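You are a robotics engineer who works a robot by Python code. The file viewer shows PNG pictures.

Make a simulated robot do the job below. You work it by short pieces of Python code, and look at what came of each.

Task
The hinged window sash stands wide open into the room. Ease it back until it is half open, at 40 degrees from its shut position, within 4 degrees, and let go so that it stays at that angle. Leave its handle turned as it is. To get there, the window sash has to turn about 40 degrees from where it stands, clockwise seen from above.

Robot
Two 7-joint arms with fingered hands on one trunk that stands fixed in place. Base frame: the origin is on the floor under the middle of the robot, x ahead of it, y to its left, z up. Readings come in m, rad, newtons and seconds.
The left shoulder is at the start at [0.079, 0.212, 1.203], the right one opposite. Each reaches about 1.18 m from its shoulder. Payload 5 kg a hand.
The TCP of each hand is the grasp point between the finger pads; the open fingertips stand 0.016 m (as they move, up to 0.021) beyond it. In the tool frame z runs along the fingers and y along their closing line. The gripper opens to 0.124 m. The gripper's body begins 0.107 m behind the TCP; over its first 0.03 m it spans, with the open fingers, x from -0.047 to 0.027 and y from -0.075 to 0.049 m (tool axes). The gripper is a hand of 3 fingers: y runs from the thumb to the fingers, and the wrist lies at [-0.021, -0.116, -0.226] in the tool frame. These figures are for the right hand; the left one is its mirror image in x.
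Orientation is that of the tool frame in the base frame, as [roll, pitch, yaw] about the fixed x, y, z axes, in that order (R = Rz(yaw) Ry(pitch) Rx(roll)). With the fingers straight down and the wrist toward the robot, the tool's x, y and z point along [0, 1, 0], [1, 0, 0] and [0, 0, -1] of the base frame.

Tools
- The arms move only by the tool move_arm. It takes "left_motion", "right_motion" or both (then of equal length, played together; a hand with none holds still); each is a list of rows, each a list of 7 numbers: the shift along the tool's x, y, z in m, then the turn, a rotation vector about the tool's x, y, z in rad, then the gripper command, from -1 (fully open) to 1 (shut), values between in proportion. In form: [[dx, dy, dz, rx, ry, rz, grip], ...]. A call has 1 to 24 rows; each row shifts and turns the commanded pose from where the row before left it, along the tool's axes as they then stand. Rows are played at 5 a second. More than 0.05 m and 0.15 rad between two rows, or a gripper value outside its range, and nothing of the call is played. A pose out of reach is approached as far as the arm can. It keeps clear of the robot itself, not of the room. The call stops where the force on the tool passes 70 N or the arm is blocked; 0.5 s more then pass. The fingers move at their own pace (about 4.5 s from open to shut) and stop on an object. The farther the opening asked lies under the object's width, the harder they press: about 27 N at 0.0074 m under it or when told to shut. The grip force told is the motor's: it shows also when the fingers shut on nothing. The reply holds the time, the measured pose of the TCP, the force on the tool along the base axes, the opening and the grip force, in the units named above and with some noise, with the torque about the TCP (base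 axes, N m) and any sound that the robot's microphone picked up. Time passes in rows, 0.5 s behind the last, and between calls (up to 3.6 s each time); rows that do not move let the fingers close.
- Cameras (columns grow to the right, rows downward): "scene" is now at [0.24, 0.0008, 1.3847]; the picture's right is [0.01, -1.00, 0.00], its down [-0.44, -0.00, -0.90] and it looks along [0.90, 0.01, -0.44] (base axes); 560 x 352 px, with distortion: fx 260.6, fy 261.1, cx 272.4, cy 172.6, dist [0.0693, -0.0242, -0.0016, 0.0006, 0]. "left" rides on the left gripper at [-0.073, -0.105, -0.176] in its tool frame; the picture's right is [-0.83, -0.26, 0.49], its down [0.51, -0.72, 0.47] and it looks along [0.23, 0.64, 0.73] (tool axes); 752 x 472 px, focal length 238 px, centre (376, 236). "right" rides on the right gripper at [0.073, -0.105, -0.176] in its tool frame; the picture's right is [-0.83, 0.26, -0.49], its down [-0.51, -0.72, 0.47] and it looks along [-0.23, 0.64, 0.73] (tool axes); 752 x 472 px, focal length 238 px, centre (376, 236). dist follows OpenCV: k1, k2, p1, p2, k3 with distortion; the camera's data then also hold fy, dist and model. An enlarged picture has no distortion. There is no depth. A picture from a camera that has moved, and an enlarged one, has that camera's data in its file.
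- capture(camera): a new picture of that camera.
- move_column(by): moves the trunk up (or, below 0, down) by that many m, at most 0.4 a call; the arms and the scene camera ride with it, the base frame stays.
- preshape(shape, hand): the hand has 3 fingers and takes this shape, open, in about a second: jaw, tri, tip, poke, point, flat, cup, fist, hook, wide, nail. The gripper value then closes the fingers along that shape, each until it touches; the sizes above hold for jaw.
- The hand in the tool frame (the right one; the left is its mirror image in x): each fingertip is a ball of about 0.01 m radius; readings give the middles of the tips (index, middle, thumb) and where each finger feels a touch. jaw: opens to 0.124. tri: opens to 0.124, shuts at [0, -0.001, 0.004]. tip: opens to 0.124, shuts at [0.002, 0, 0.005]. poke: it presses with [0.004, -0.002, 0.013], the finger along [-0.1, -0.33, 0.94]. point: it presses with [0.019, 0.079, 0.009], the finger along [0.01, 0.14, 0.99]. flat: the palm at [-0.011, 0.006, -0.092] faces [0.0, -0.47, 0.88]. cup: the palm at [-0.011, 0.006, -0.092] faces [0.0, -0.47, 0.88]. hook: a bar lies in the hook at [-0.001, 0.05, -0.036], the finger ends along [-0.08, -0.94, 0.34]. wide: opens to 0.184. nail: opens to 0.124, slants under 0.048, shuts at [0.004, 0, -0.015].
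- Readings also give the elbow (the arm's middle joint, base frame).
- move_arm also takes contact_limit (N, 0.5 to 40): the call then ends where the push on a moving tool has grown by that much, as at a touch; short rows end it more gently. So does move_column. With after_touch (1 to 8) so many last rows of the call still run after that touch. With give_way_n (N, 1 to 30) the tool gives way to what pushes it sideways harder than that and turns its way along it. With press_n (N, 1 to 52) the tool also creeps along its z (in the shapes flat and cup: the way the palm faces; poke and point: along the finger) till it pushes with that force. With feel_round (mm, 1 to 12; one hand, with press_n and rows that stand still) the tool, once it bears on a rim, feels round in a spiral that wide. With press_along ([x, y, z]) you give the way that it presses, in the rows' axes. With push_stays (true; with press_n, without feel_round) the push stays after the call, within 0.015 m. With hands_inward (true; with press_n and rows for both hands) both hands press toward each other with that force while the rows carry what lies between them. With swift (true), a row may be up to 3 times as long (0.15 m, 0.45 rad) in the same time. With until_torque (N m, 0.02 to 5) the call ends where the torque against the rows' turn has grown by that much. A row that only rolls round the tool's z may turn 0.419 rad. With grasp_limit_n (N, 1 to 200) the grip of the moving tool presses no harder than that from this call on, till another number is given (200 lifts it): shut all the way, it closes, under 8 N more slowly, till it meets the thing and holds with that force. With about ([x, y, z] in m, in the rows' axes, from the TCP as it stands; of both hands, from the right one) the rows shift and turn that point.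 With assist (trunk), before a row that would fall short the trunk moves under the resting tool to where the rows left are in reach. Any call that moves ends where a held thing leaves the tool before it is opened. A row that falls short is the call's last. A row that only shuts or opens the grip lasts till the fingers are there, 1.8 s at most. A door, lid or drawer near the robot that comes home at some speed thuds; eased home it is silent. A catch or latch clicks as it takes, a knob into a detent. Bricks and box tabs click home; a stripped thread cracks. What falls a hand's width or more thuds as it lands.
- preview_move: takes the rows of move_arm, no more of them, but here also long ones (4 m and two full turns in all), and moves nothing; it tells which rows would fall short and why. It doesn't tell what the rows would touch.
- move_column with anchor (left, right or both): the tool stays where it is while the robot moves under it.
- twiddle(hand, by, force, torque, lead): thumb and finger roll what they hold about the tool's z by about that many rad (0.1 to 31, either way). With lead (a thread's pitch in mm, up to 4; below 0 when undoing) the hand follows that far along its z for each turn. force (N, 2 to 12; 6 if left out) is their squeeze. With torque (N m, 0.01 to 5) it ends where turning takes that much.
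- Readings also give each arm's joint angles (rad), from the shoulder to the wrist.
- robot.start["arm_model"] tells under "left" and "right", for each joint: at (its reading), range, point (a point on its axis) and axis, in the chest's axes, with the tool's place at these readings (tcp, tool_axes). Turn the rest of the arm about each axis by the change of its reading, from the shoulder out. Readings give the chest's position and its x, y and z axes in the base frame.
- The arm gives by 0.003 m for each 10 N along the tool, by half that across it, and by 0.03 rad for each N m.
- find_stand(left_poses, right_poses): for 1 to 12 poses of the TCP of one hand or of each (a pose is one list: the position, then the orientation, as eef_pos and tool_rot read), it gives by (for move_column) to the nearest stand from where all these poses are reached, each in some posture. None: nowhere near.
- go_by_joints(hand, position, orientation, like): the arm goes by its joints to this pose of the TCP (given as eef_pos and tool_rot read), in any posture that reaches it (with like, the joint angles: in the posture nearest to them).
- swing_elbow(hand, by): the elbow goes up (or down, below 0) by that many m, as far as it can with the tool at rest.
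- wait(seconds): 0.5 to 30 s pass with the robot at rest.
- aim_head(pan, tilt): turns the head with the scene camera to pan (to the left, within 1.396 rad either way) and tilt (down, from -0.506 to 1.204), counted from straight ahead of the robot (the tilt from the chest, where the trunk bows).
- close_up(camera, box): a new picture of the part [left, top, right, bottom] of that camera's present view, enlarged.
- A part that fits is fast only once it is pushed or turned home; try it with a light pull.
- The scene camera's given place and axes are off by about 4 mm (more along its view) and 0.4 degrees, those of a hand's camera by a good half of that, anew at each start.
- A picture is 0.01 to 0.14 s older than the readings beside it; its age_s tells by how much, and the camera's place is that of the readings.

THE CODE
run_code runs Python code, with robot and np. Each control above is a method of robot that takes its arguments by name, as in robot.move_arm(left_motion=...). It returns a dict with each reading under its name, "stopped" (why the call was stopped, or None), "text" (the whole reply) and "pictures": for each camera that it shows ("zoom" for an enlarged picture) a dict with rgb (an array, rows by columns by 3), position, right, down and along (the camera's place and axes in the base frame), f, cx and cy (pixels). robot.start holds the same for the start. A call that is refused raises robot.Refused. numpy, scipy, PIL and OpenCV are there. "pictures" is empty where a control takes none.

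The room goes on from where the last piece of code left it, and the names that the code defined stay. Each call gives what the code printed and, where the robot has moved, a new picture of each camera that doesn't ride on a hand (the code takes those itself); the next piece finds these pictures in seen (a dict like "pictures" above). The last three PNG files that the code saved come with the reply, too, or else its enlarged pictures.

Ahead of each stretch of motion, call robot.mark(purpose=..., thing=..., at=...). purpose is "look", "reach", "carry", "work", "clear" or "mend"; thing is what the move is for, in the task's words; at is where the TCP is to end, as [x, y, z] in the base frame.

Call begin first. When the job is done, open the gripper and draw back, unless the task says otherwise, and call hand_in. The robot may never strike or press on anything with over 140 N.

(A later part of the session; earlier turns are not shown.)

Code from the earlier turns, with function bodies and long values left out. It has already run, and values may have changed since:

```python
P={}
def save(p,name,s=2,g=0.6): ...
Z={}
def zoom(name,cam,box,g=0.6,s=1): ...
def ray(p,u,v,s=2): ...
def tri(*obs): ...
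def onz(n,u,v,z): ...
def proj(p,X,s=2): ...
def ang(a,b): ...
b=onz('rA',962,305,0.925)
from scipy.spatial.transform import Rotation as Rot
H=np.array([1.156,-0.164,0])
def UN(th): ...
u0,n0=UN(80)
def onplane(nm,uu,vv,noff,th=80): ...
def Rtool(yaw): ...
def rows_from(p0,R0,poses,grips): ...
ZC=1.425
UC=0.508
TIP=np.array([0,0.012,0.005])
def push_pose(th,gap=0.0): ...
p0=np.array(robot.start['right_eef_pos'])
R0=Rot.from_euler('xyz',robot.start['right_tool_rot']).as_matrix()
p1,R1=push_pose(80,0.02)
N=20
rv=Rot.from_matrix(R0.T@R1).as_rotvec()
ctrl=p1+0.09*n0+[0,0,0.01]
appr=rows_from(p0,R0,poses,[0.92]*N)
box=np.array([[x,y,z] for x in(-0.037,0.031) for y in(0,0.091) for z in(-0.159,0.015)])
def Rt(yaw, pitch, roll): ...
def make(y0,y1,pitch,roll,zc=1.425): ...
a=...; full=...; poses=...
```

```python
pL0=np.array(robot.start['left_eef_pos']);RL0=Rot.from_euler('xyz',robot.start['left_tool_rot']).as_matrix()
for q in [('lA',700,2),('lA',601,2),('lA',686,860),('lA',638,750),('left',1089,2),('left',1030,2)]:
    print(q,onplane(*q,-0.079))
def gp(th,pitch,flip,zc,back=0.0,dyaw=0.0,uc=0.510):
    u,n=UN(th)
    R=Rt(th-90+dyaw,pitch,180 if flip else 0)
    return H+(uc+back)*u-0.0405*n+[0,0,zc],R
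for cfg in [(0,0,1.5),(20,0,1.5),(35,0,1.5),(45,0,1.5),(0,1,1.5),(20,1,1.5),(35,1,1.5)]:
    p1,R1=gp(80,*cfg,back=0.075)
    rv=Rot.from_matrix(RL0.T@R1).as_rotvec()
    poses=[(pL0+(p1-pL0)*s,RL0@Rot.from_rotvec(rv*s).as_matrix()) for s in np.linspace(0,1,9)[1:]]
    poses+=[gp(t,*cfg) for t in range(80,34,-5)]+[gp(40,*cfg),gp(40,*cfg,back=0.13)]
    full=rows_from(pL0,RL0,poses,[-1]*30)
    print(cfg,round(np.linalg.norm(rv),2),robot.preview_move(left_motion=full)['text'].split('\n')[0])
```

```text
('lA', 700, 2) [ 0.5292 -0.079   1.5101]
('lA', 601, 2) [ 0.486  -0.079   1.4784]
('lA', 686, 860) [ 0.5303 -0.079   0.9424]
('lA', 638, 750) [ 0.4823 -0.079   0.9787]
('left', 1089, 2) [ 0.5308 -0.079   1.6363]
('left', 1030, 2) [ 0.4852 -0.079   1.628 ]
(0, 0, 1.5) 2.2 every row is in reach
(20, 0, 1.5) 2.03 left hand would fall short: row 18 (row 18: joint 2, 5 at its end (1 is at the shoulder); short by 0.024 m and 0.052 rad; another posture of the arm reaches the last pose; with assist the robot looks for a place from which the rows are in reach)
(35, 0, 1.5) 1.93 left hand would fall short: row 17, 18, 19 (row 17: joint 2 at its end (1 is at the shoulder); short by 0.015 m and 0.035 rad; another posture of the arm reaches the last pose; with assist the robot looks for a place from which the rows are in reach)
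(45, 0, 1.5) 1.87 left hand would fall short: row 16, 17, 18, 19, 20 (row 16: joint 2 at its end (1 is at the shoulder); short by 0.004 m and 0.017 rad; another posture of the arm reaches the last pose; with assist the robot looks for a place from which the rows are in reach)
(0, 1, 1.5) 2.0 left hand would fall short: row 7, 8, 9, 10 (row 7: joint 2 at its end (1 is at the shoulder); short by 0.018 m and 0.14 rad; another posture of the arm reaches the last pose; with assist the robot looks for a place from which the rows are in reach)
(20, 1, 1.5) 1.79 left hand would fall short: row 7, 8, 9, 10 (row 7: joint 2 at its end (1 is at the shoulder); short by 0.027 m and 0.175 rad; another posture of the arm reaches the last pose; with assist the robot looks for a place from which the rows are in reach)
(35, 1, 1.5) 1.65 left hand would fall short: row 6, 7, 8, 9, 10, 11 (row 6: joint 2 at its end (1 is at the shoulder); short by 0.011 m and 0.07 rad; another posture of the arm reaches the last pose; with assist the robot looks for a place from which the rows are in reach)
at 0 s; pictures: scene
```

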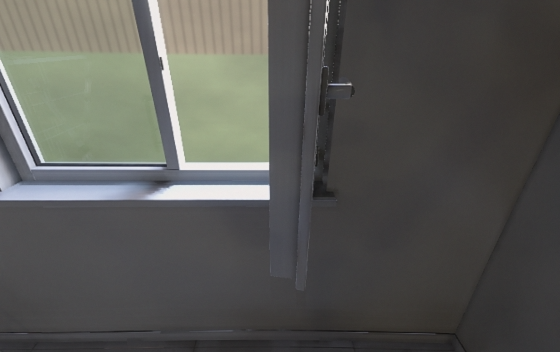

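```python
ZG=1.50
def G(th,back=0.0): return gp(th,0,0,ZG,back=back,uc=0.511)
pg,Rg=G(80); ppre,_=G(80,0.075)
rv=Rot.from_matrix(RL0.T@Rg).as_rotvec()
N=24
ctrl=ppre+0.06*u0+0.03*(-n0)
# trapezoid speed profile
w=np.minimum(1,np.minimum((np.arange(N)+0.7)/4,(N-np.arange(N)-0.3)/6)); S_=np.cumsum(w)/w.sum()
posesA=[((1-s)**2*pL0+2*s*(1-s)*ctrl+s*s*ppre,RL0@Rot.from_rotvec(rv*s).as_matrix()) for s in S_]
rowsA=rows_from(pL0,RL0,posesA,[-1]*N)
A=np.array(rowsA);print(np.linalg.norm(A[:,:3],axis=1).max(),np.linalg.norm(A[:,3:6],axis=1).max())
box=np.array([[x,y,z] for x in(-0.031,0.037) for y in np.linspace(-0.083,0.091,7) for z in np.linspace(-0.159,0.015,5)])
def dsash(X,th=80):
    u,n=UN(th);a=(X-H)@u;b=(X-H)@n
    return np.hypot(np.maximum(a-0.545,0),np.maximum(np.abs(b+0.04)-0.04,0)).min()
print([round(float(dsash(box@S.T+q)),3) for q,S in posesA])
print(ppre,pg,[ (q+S@[0.021,-0.116,-0.226]).round(2) for q,S in posesA[::4]])
print(robot.preview_move(left_motion=rowsA)['text'])
full=rows_from(pL0,RL0,posesA[2::3]+[G(t) for t in range(80,34,-5)]+[G(40),G(40,0.07),G(40,0.14)],[-1]*30)
print(robot.preview_move(left_motion=full)['text'])
```

```text
0.019274264528340697 0.11329390441445508
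[0.173, 0.157, 0.133, 0.104, 0.08, 0.065, 0.049, 0.034, 0.019, 0.019, 0.02, 0.004, 0.006, 0.008, 0.01, 0.012, 0.016, 0.025, 0.025, 0.027, 0.027, 0.027, 0.026, 0.026]
[ 0.5859 -0.0224  1.5   ] [ 0.6598 -0.0354  1.5   ] [array([0.44, 0.24, 1.78]), array([0.39, 0.17, 1.74]), array([0.35, 0.11, 1.68]), array([0.33, 0.09, 1.61]), array([0.34, 0.1 , 1.56]), array([0.37, 0.12, 1.53])]
every row is in reach
left fingertips at the last pose, as now bent (base frame): [[0.578, -0.094, 1.491], [0.579, -0.094, 1.516], [0.6, 0.047, 1.5]]
every row is in reach
left fingertips at the last pose, as now bent (base frame): [[0.717, 0.311, 1.491], [0.718, 0.311, 1.516], [0.825, 0.405, 1.5]]
at 0 s; pictures: scene
```

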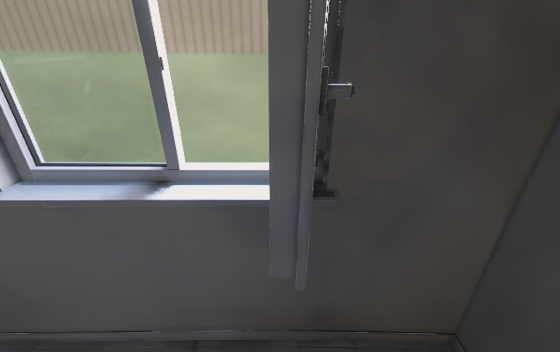

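```python
k=np.arange(N)
wr=np.clip(np.minimum((k+1)/3,(21-k)/8),0,1); Sr=np.cumsum(wr)/wr.sum()
wt=np.clip(np.minimum((k+1)/14,(N-k-0.3)/5),0,1); St=np.cumsum(wt)/wt.sum()
ppre,_=G(80,0.08)
ctrl=ppre+0.045*u0+0.05*(-n0)
posesA=[((1-s)**2*pL0+2*s*(1-s)*ctrl+s*s*ppre,RL0@Rot.from_rotvec(rv*r).as_matrix()) for s,r in zip(St,Sr)]
rowsA=rows_from(pL0,RL0,posesA,[-1]*N)
A=np.array(rowsA);print(np.linalg.norm(A[:,:3],axis=1).max(),np.linalg.norm(A[:,3:6],axis=1).max())
print([round(float(dsash(box@S.T+q)),3) for q,S in posesA])
print([ (q+S@[0.021,-0.116,-0.226]).round(2) for q,S in posesA[::4]])
print(robot.preview_move(left_motion=rowsA)['text'])
full=rows_from(pL0,RL0,posesA[2::3]+[G(t) for t in range(80,34,-5)]+[G(40),G(40,0.07),G(40,0.14)],[-1]*30)
print(robot.preview_move(left_motion=full)['text'])
```

```text
0.017049358470270275 0.13320616640245006
[0.171, 0.155, 0.135, 0.118, 0.107, 0.099, 0.088, 0.077, 0.061, 0.048, 0.041, 0.037, 0.031, 0.035, 0.039, 0.042, 0.044, 0.046, 0.043, 0.04, 0.037, 0.034, 0.032, 0.031]
[array([0.44, 0.24, 1.78]), array([0.38, 0.21, 1.73]), array([0.34, 0.18, 1.66]), array([0.33, 0.17, 1.58]), array([0.35, 0.16, 1.54]), array([0.37, 0.14, 1.52])]
every row is in reach
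left fingertips at the last pose, as now bent (base frame): [[0.573, -0.093, 1.491], [0.573, -0.093, 1.516], [0.595, 0.048, 1.5]]
every row is in reach
left fingertips at the last pose, as now bent (base frame): [[0.717, 0.311, 1.491], [0.717, 0.311, 1.516], [0.825, 0.405, 1.5]]
at 0 s; pictures: scene
```

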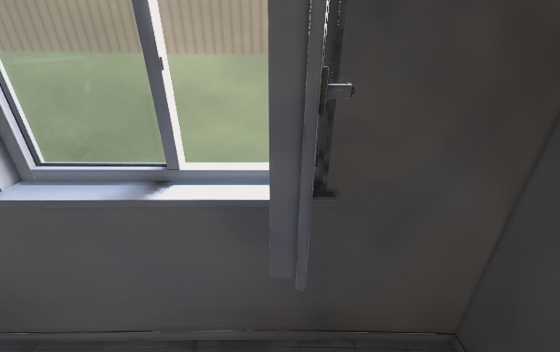

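```python
robot.mark(purpose='reach',thing='window sash',at=[float(x) for x in pg])
r=robot.move_arm(left_motion=rowsA)
print(r['text'])
for c in ['left','right']:
    P[c+'1']=robot.capture(camera=c)['pictures'][c]; save(P[c+'1'],c+'1.png')
```

```text
clock: 5.2
left_eef_pos: [0.5809, -0.0235, 1.5003]
left_tool_rot: [-3.117, -1.568, -0.2]
left_ft_force: [0.4, 0.2, 0.3]
left_ft_torque: [0.02, 0.02, 0.0]
left_finger_gap: 0.1238
left_grasp_force: 0.1
left_shape: jaw
left_fingertips: [[-0.0089, 0.0707, 0.0042], [0.0158, 0.0721, 0.0046], [0.0004, -0.0716, 0.0022]]
left_joint angles: [0.106, 2.297, 1.187, 2.293, 0.812, -0.457, 0.087]
left_elbow: [0.2276, 0.5458, 1.5107]
right_eef_pos: [0.5676, -0.201, 1.5637]
right_tool_rot: [-3.141, 0.001, 1.572]
right_ft_force: [0.0, 0.1, -0.5]
right_ft_torque: [0.01, 0.02, 0.03]
right_finger_gap: 0.1237
right_grasp_force: 0.1
right_shape: jaw
right_fingertips: [[0.009, 0.0707, 0.0037], [-0.0162, 0.0719, 0.0047], [-0.0001, -0.0716, 0.0024]]
right_joint angles: [0.421, 2.501, 0.86, 1.597, -0.939, 1.447, -2.463]
right_elbow: [0.141, -0.4773, 1.6011]
left joints allow a turn about the tool's z of: [0.349, -1.745]
trunk travel left (down, up): [-0.398, 0.165]
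chest position: [0.0626, -0.0004, 1.2123]
chest axes: [[0.8673, 0.0001, -0.4978], [0.0, 1.0, 0.0001], [0.4978, -0.0001, 0.8673]]
head pan, tilt: [0.009, 0.457]
at 5 s; pictures: scene, left1.png, right1.png
```

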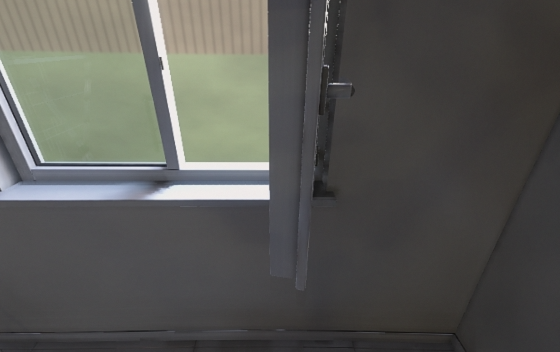

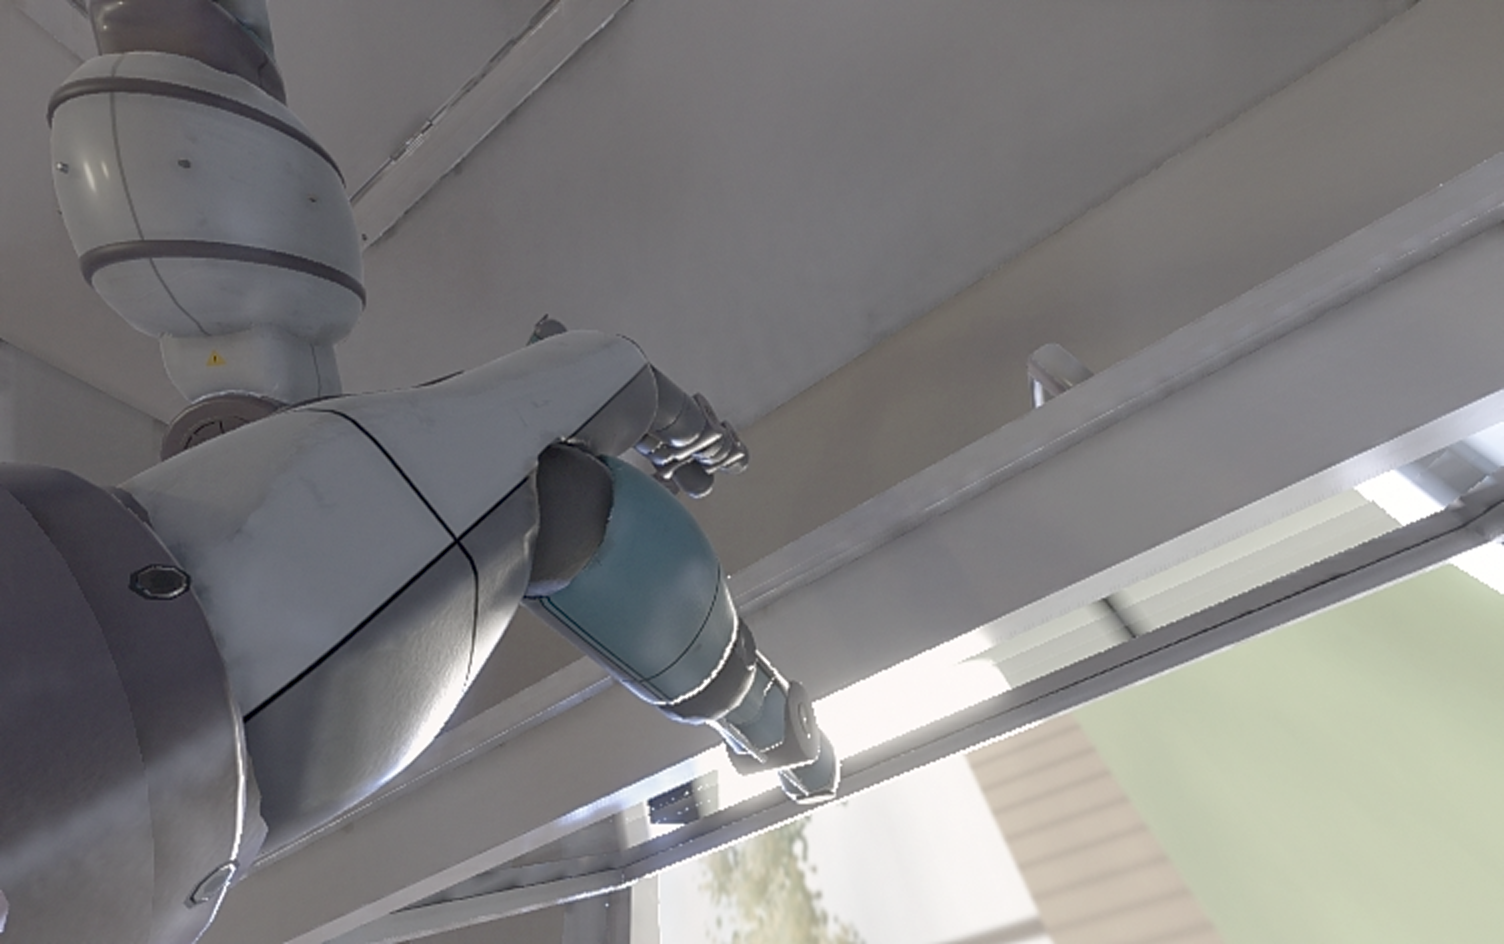

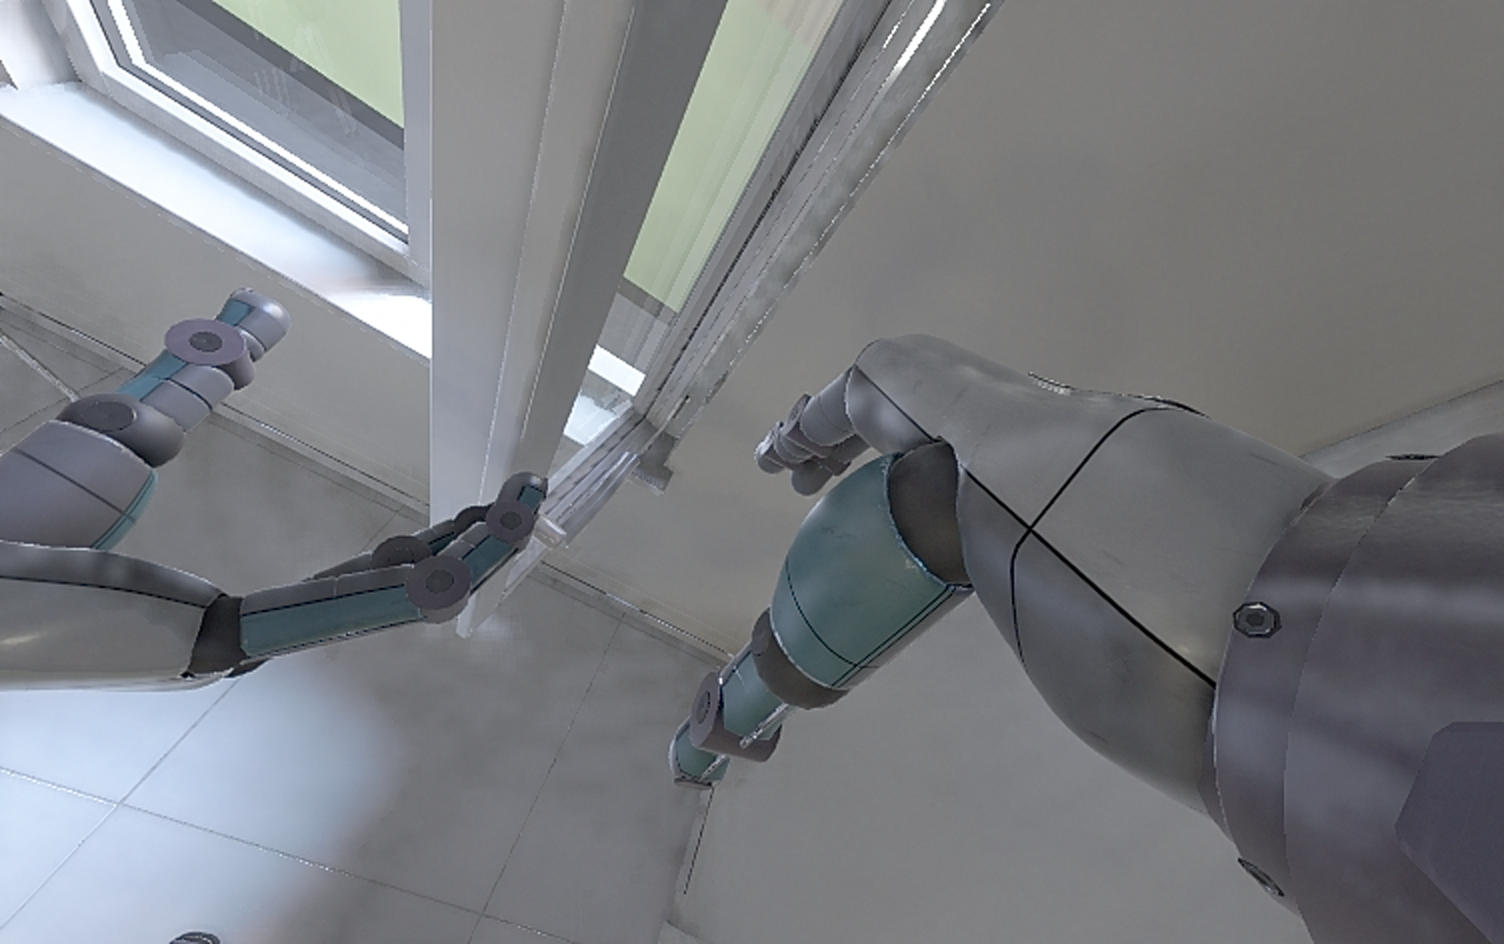

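```python
UG=0.513
def G(th,back=0.0): return gp(th,0,0,ZG,back=back,uc=UG)
backs=[0.072,0.060,0.045,0.030,0.017,0.007,0.001,0,0,0,0]
grips=[-1,-1,-1,-0.95,-0.9,-0.8,-0.7,-0.6,0.1,0.1,0.1]
poses=[G(80,b) for b in backs]
rows=rows_from(*posesA[-1],poses,grips)
robot.mark(purpose='reach',thing='window sash',at=[float(x) for x in G(80)[0]])
r=robot.move_arm(left_motion=rows,grasp_limit_n=18)
def show(r):
    print('stopped',r['stopped']); print('\n'.join(l for l in r['text'].split('\n') if not l.startswith('right')))
show(r)
for c in ['left','right']:
    P[c+'2']=robot.capture(camera=c)['pictures'][c]; save(P[c+'2'],c+'2.png')
```

```text
stopped None
clock: 9.2
left_eef_pos: [0.6582, -0.035, 1.5009]
left_tool_rot: [2.63, -1.567, 0.336]
left_ft_force: [0.0, 2.0, 0.4]
left_mean force: [0.83, 1.33, 0.03]
left_ft_torque: [0.01, 0.03, 0.01]
left_finger_gap: 0.0701
left_grasp_force: 17.8
left_shape: jaw
left_fingertips: [[-0.0085, 0.0447, 0.0043], [0.0154, 0.0454, 0.0048], [0.0003, -0.0469, 0.0038]]
left_touch: [[-0.0077, 0.0373, 0.0045], [0.015, 0.0367, 0.0044], [-0.0007, -0.0399, 0.0042]]
left_joint angles: [-0.023, 2.363, 1.19, 2.149, 0.728, -0.398, 0.07]
left_elbow: [0.2803, 0.523, 1.5068]
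left joints allow a turn about the tool's z of: [0.349, -1.745]
trunk travel left (down, up): [-0.398, 0.165]
chest position: [0.0616, 0.0009, 1.2145]
chest axes: [[0.8677, -0.0001, -0.4971], [0.0, 1.0, -0.0001], [0.4971, 0.0001, 0.8677]]
head pan, tilt: [0.009, 0.457]
at 9 s; pictures: scene, left2.png, right2.png
```

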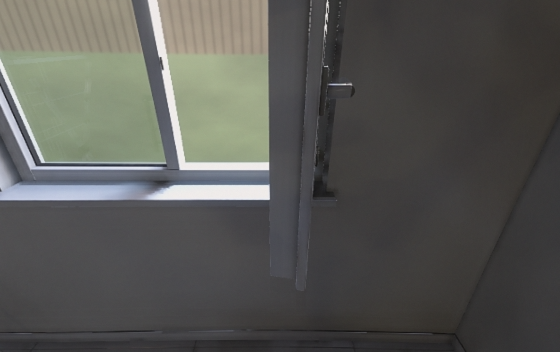

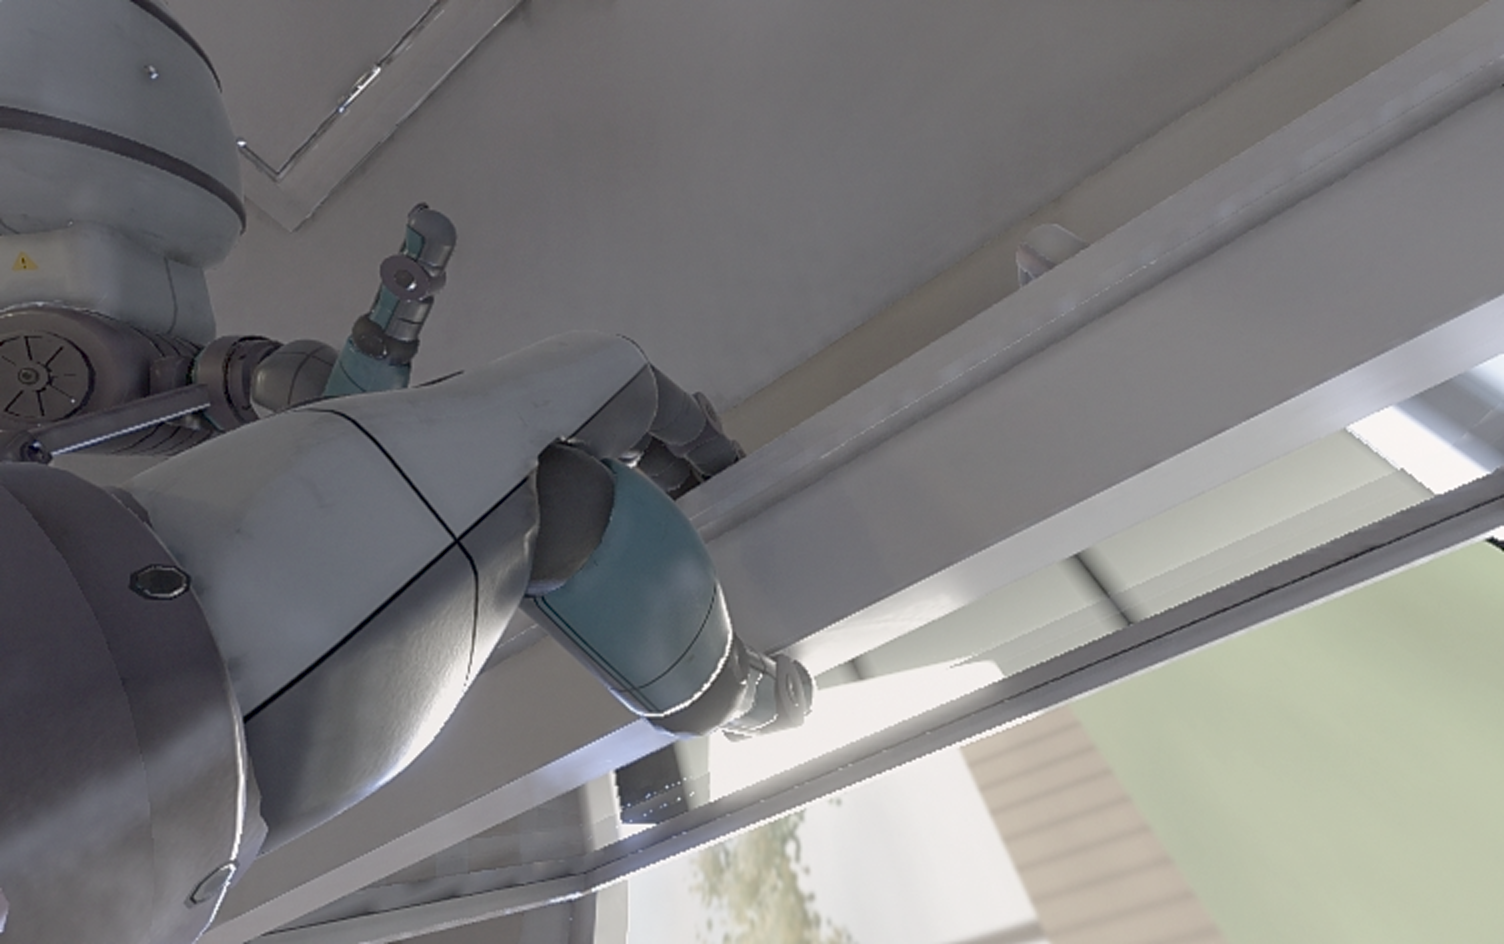

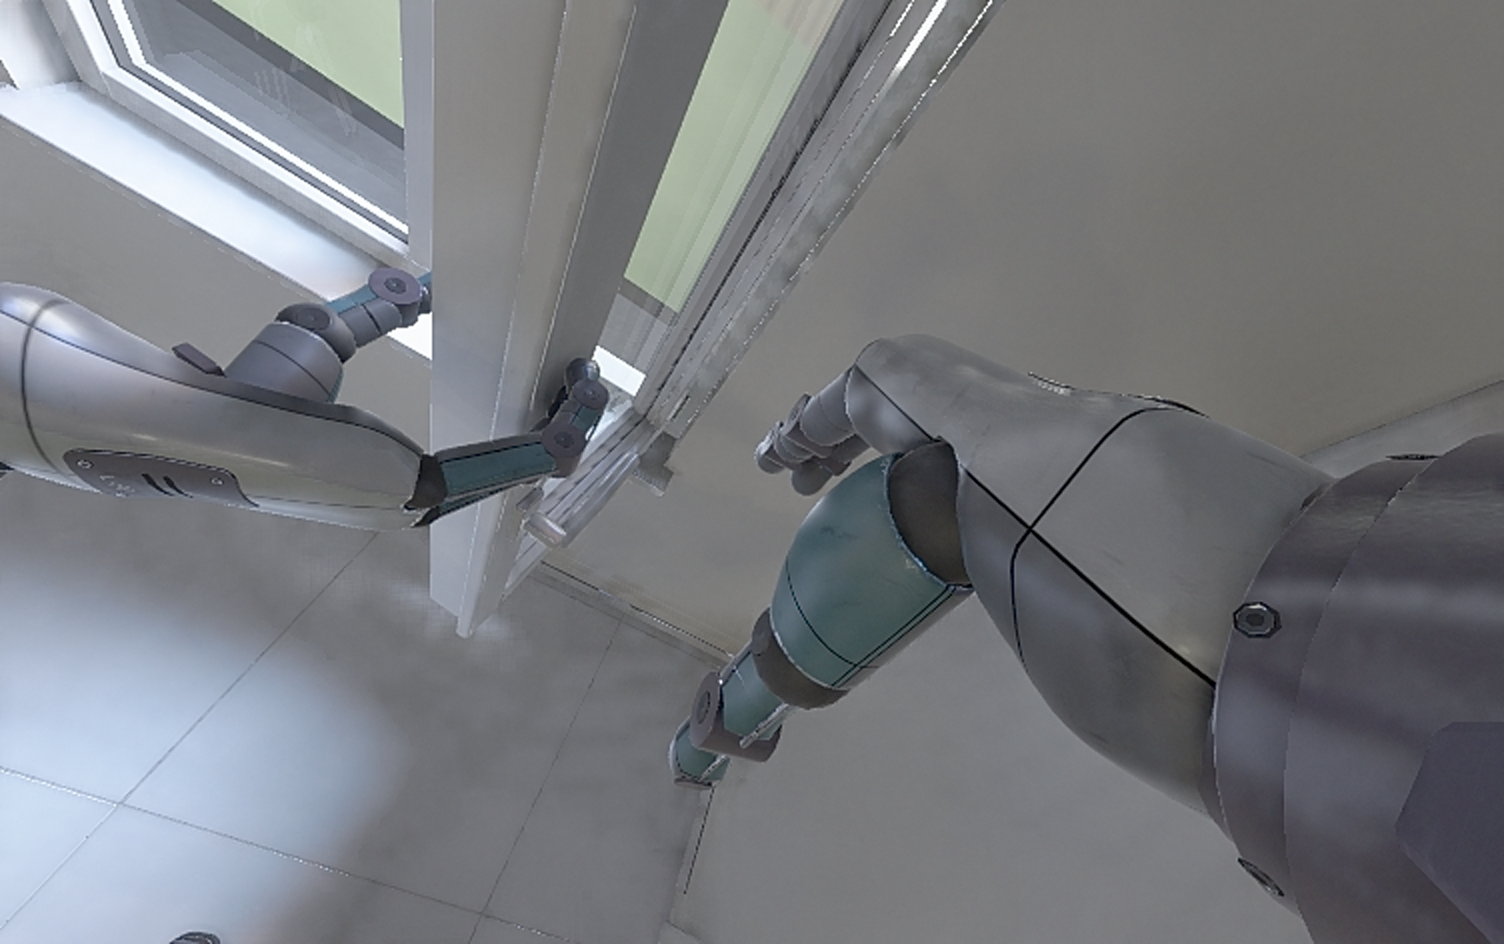

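```python
k=np.arange(24)
w=np.clip(np.minimum((k+0.7)/5,(24-k-0.4)/7),0,1); s=np.cumsum(w)/w.sum()
poses=[G(80-40*x) for x in s]
rows=rows_from(*G(80),poses,[0.1]*24)
pv=robot.preview_move(left_motion=rows)['text'];print(pv)
if pv.startswith('every row'):
    robot.mark(purpose='work',thing='window sash',at=[float(x) for x in G(40)[0]])
    r=robot.move_arm(left_motion=rows)
    show(r); print(G(40)[0])
    for c in ['scene','right']:
        P[c+'3']=robot.capture(camera=c)['pictures'][c]; save(P[c+'3'],c+'3.png')
```

```text
every row is in reach
left fingertips at the last pose, as now bent (base frame): [[0.826, 0.222, 1.491], [0.826, 0.221, 1.515], [0.896, 0.281, 1.5]]
stopped None
clock: 14.5
left_eef_pos: [0.856, 0.2585, 1.5007]
left_tool_rot: [2.939, -1.57, -0.668]
left_ft_force: [-1.5, 2.8, -0.2]
left_ft_torque: [-0.01, 0.04, 0.02]
left_finger_gap: 0.07
left_grasp_force: 17.9
left_shape: jaw
left_fingertips: [[-0.0085, 0.0447, 0.0043], [0.0154, 0.0454, 0.0048], [0.0003, -0.0469, 0.0038]]
left_touch: [[-0.0089, 0.0384, 0.0047], [0.0155, 0.0374, 0.0052], [0.001, -0.0385, 0.0039]]
left_joint angles: [-0.243, 2.435, 0.696, 1.012, 0.62, 1.449, 0.098]
left_elbow: [0.3614, 0.5072, 1.4601]
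left joints allow a turn about the tool's z of: [2.618, -3.142]
trunk travel left (down, up): [-0.398, 0.165]
chest position: [0.0611, 0.0013, 1.2144]
chest axes: [[0.8679, -0.0003, -0.4968], [0.0, 1.0, -0.0006], [0.4968, 0.0005, 0.8679]]
head pan, tilt: [0.009, 0.457]
[0.8573 0.255  1.5   ]
at 14 s; pictures: scene, scene3.png, right3.png
```

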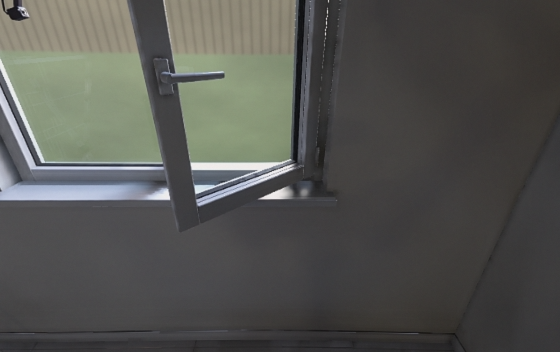

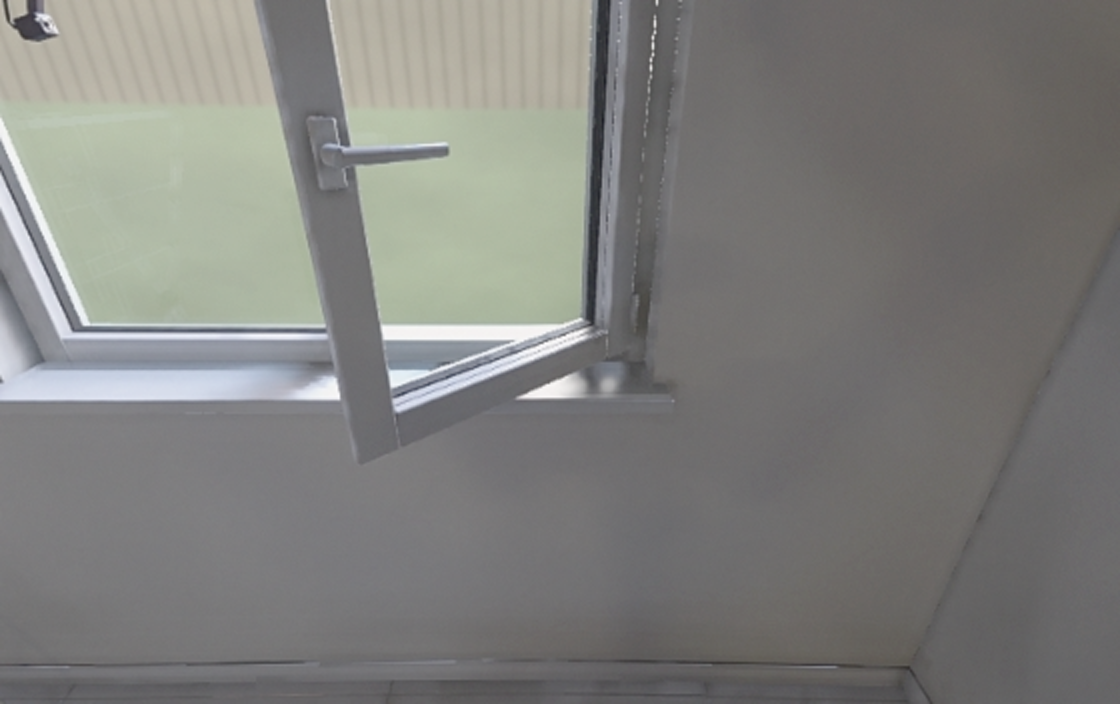

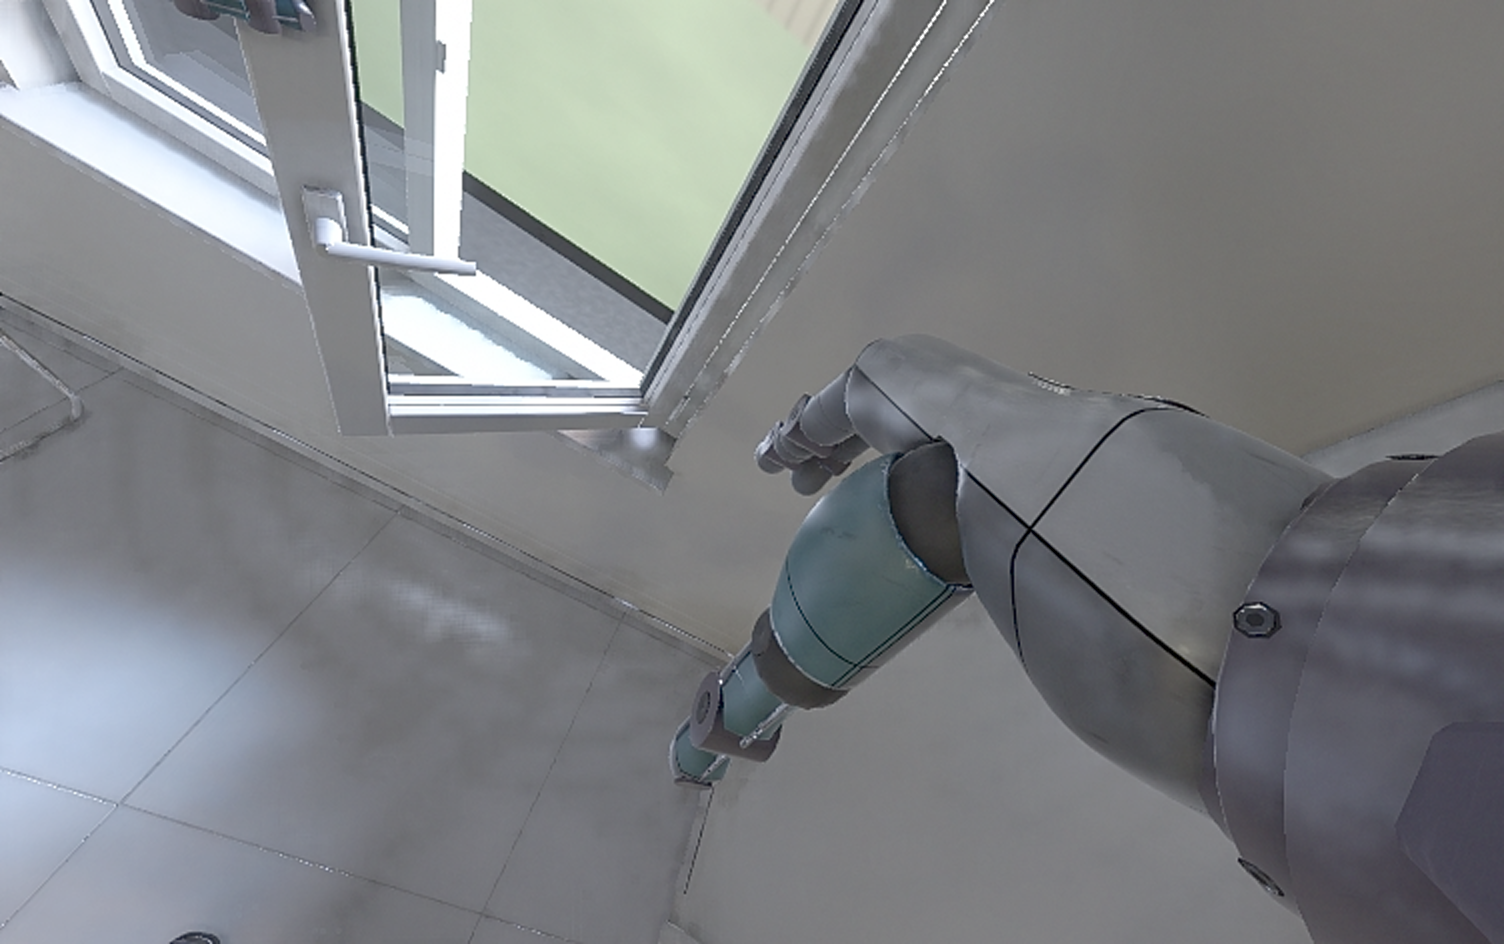

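```python
a=onz('scene3',360,464,0.925);b=onz('scene3',606,359,0.925);print('scene',a,b,ang(b,a)-90.15, ang(H,a)-90.15)
a=onz('right3',341,435,0.925);b=onz('right3',645,427,0.925);print('right',a,b,ang(b,a)-90.15, ang(H,a)-90.15)
print(tri(('scene3',360,464),('right3',341,435)))
print('handle',tri(('scene3',448,149),('right3',475,269)),tri(('scene3',338,157),('right3',328,248)))
backs=[0,0,0.005,0.016,0.034,0.058,0.084,0.108,0.128,0.143,0.15]
posesC=[G(40,b) for b in backs]
rowsC=rows_from(*G(40),posesC,[-1]*len(backs))
print(robot.preview_move(left_motion=rowsC)['text'])
```

```text
scene [0.8076 0.2578 0.925 ] [ 1.1175 -0.1062  0.925 ] 40.25503054528326 39.40222732613856
right [0.806  0.2534 0.925 ] [ 1.1275 -0.125   0.925 ] 40.20867004685948 39.83267574382592
(array([0.8057, 0.2551, 0.926 ]), array([0.0019, 0.0019]))
handle (array([0.8729, 0.1153, 1.3193]), array([0.0022, 0.0022])) (array([0.7956, 0.2094, 1.3174]), array([0.0041, 0.0041]))
every row is in reach
left fingertips at the last pose, as now bent (base frame): [[0.73, 0.337, 1.491], [0.729, 0.336, 1.515], [0.799, 0.396, 1.5]]
at 14 s; pictures: scene
```

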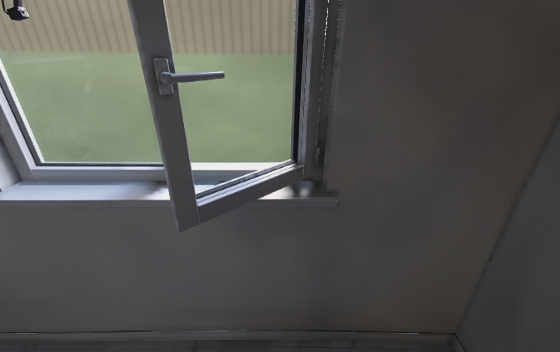

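```python
robot.mark(purpose='clear',thing='window sash',at=[float(x) for x in posesC[-1][0]])
r=robot.move_arm(left_motion=rowsC)
show(r)
for c in ['scene','right','left']:
    P[c+'4']=robot.capture(camera=c)['pictures'][c]; save(P[c+'4'],c+'4.png')
```

```text
stopped None
clock: 18.8
left_eef_pos: [0.7612, 0.3697, 1.5003]
left_tool_rot: [2.939, -1.57, -0.668]
left_ft_force: [-0.6, -0.4, 0.9]
left_ft_torque: [0.01, 0.0, -0.02]
left_finger_gap: 0.124
left_grasp_force: 0.1
left_shape: jaw
left_fingertips: [[-0.0089, 0.0713, 0.0034], [0.0159, 0.0716, 0.005], [0.0003, -0.0714, 0.0022]]
left_joint angles: [-0.061, 2.211, 0.616, 1.159, 0.503, 1.522, 0.145]
left_elbow: [0.2696, 0.5823, 1.4418]
left joints allow a turn about the tool's z of: [2.793, -5.411]
trunk travel left (down, up): [-0.398, 0.165]
chest position: [0.0615, 0.0007, 1.2144]
chest axes: [[0.8677, 0.0001, -0.4971], [-0.0001, 1.0, 0.0], [0.4971, 0.0, 0.8677]]
head pan, tilt: [0.009, 0.457]
at 19 s; pictures: scene, scene4.png, right4.png, left4.png
```

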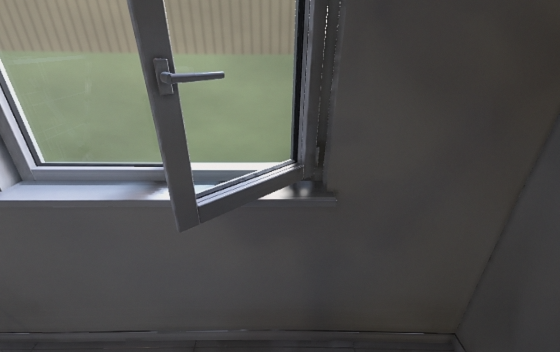

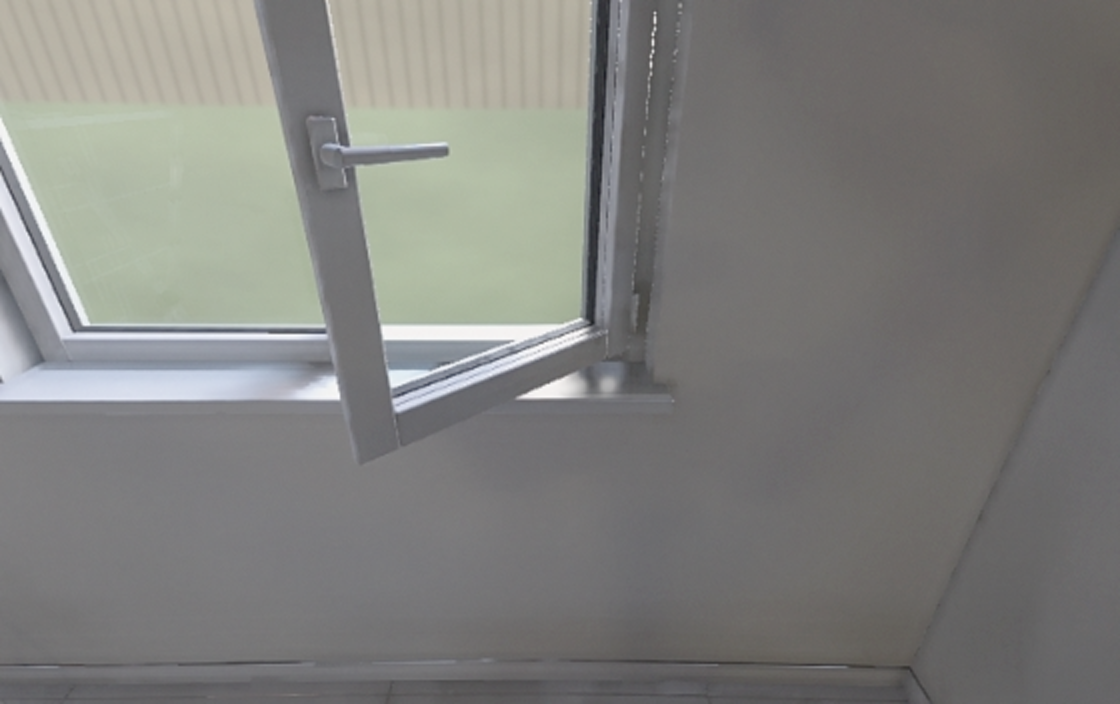

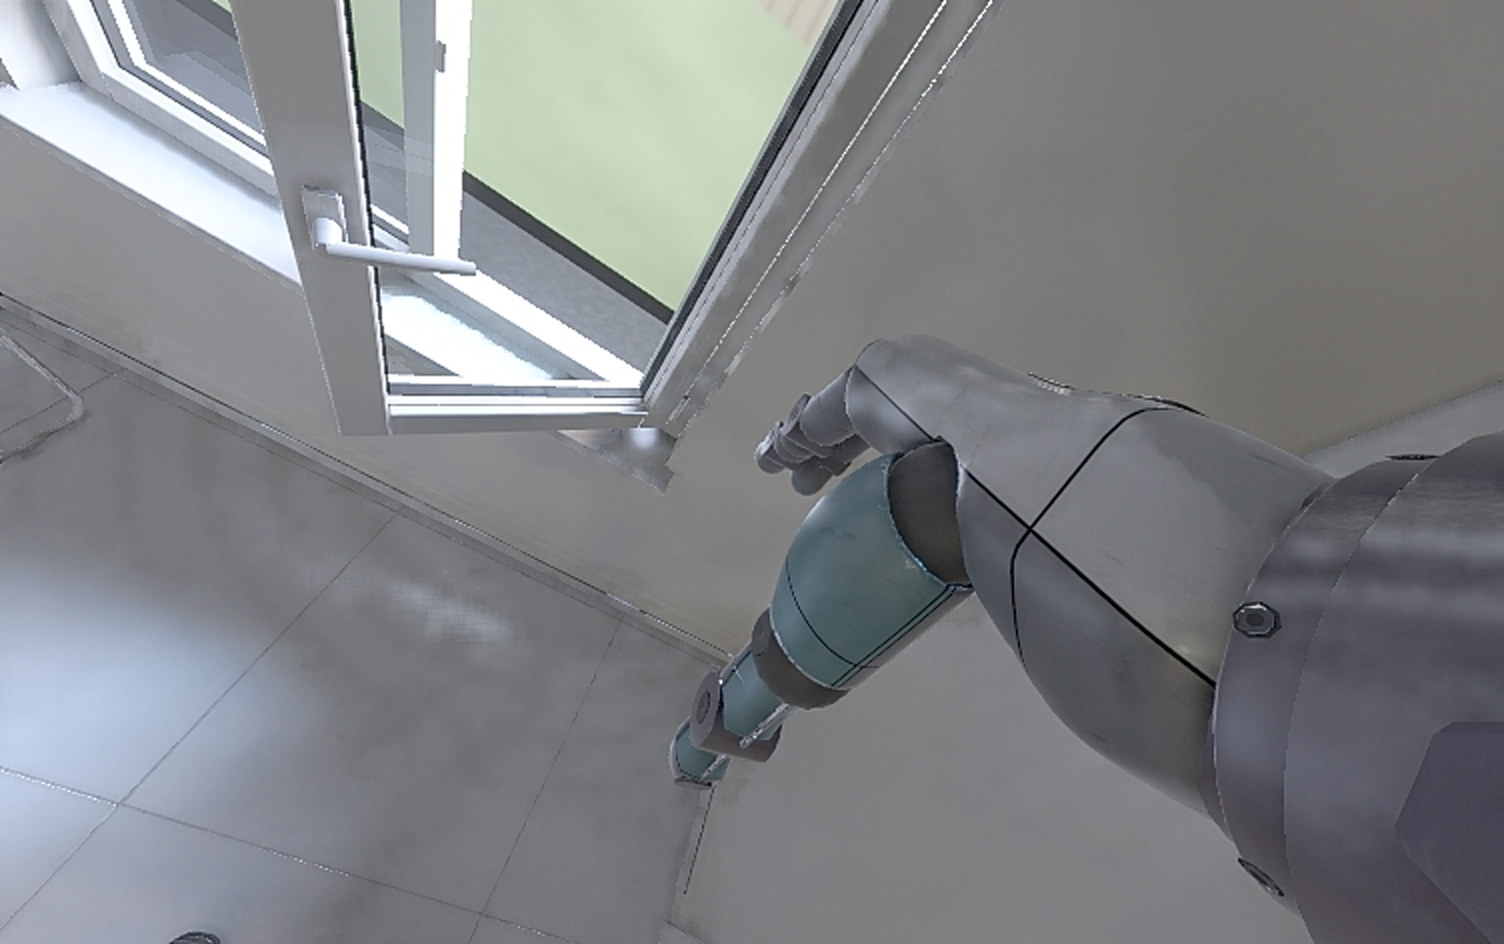

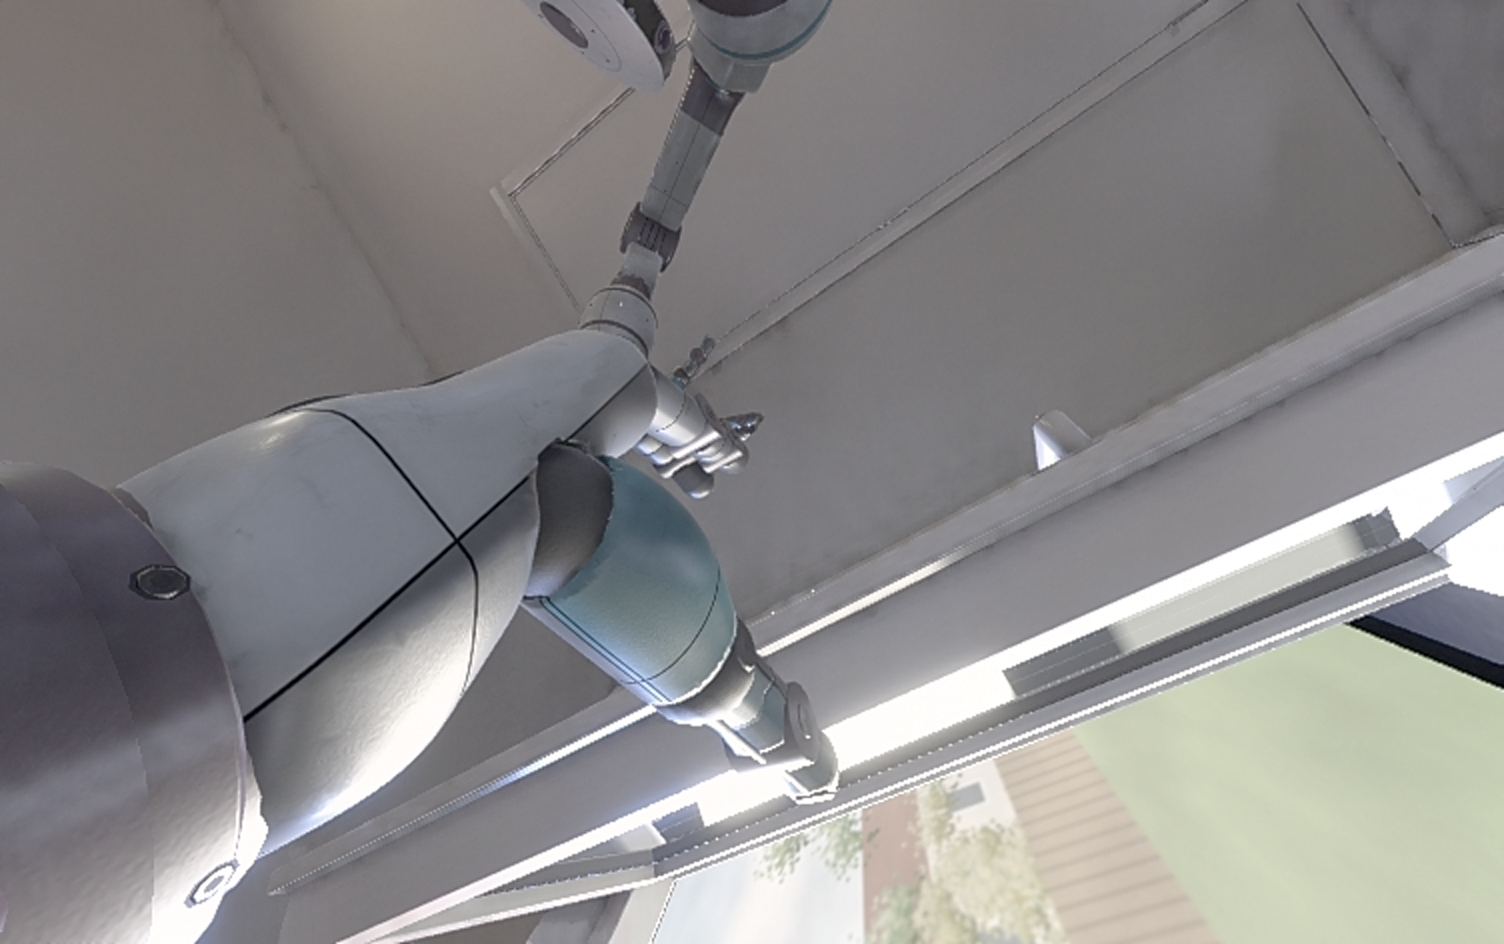

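Request:
hand_in()

```text
Handed in.
```

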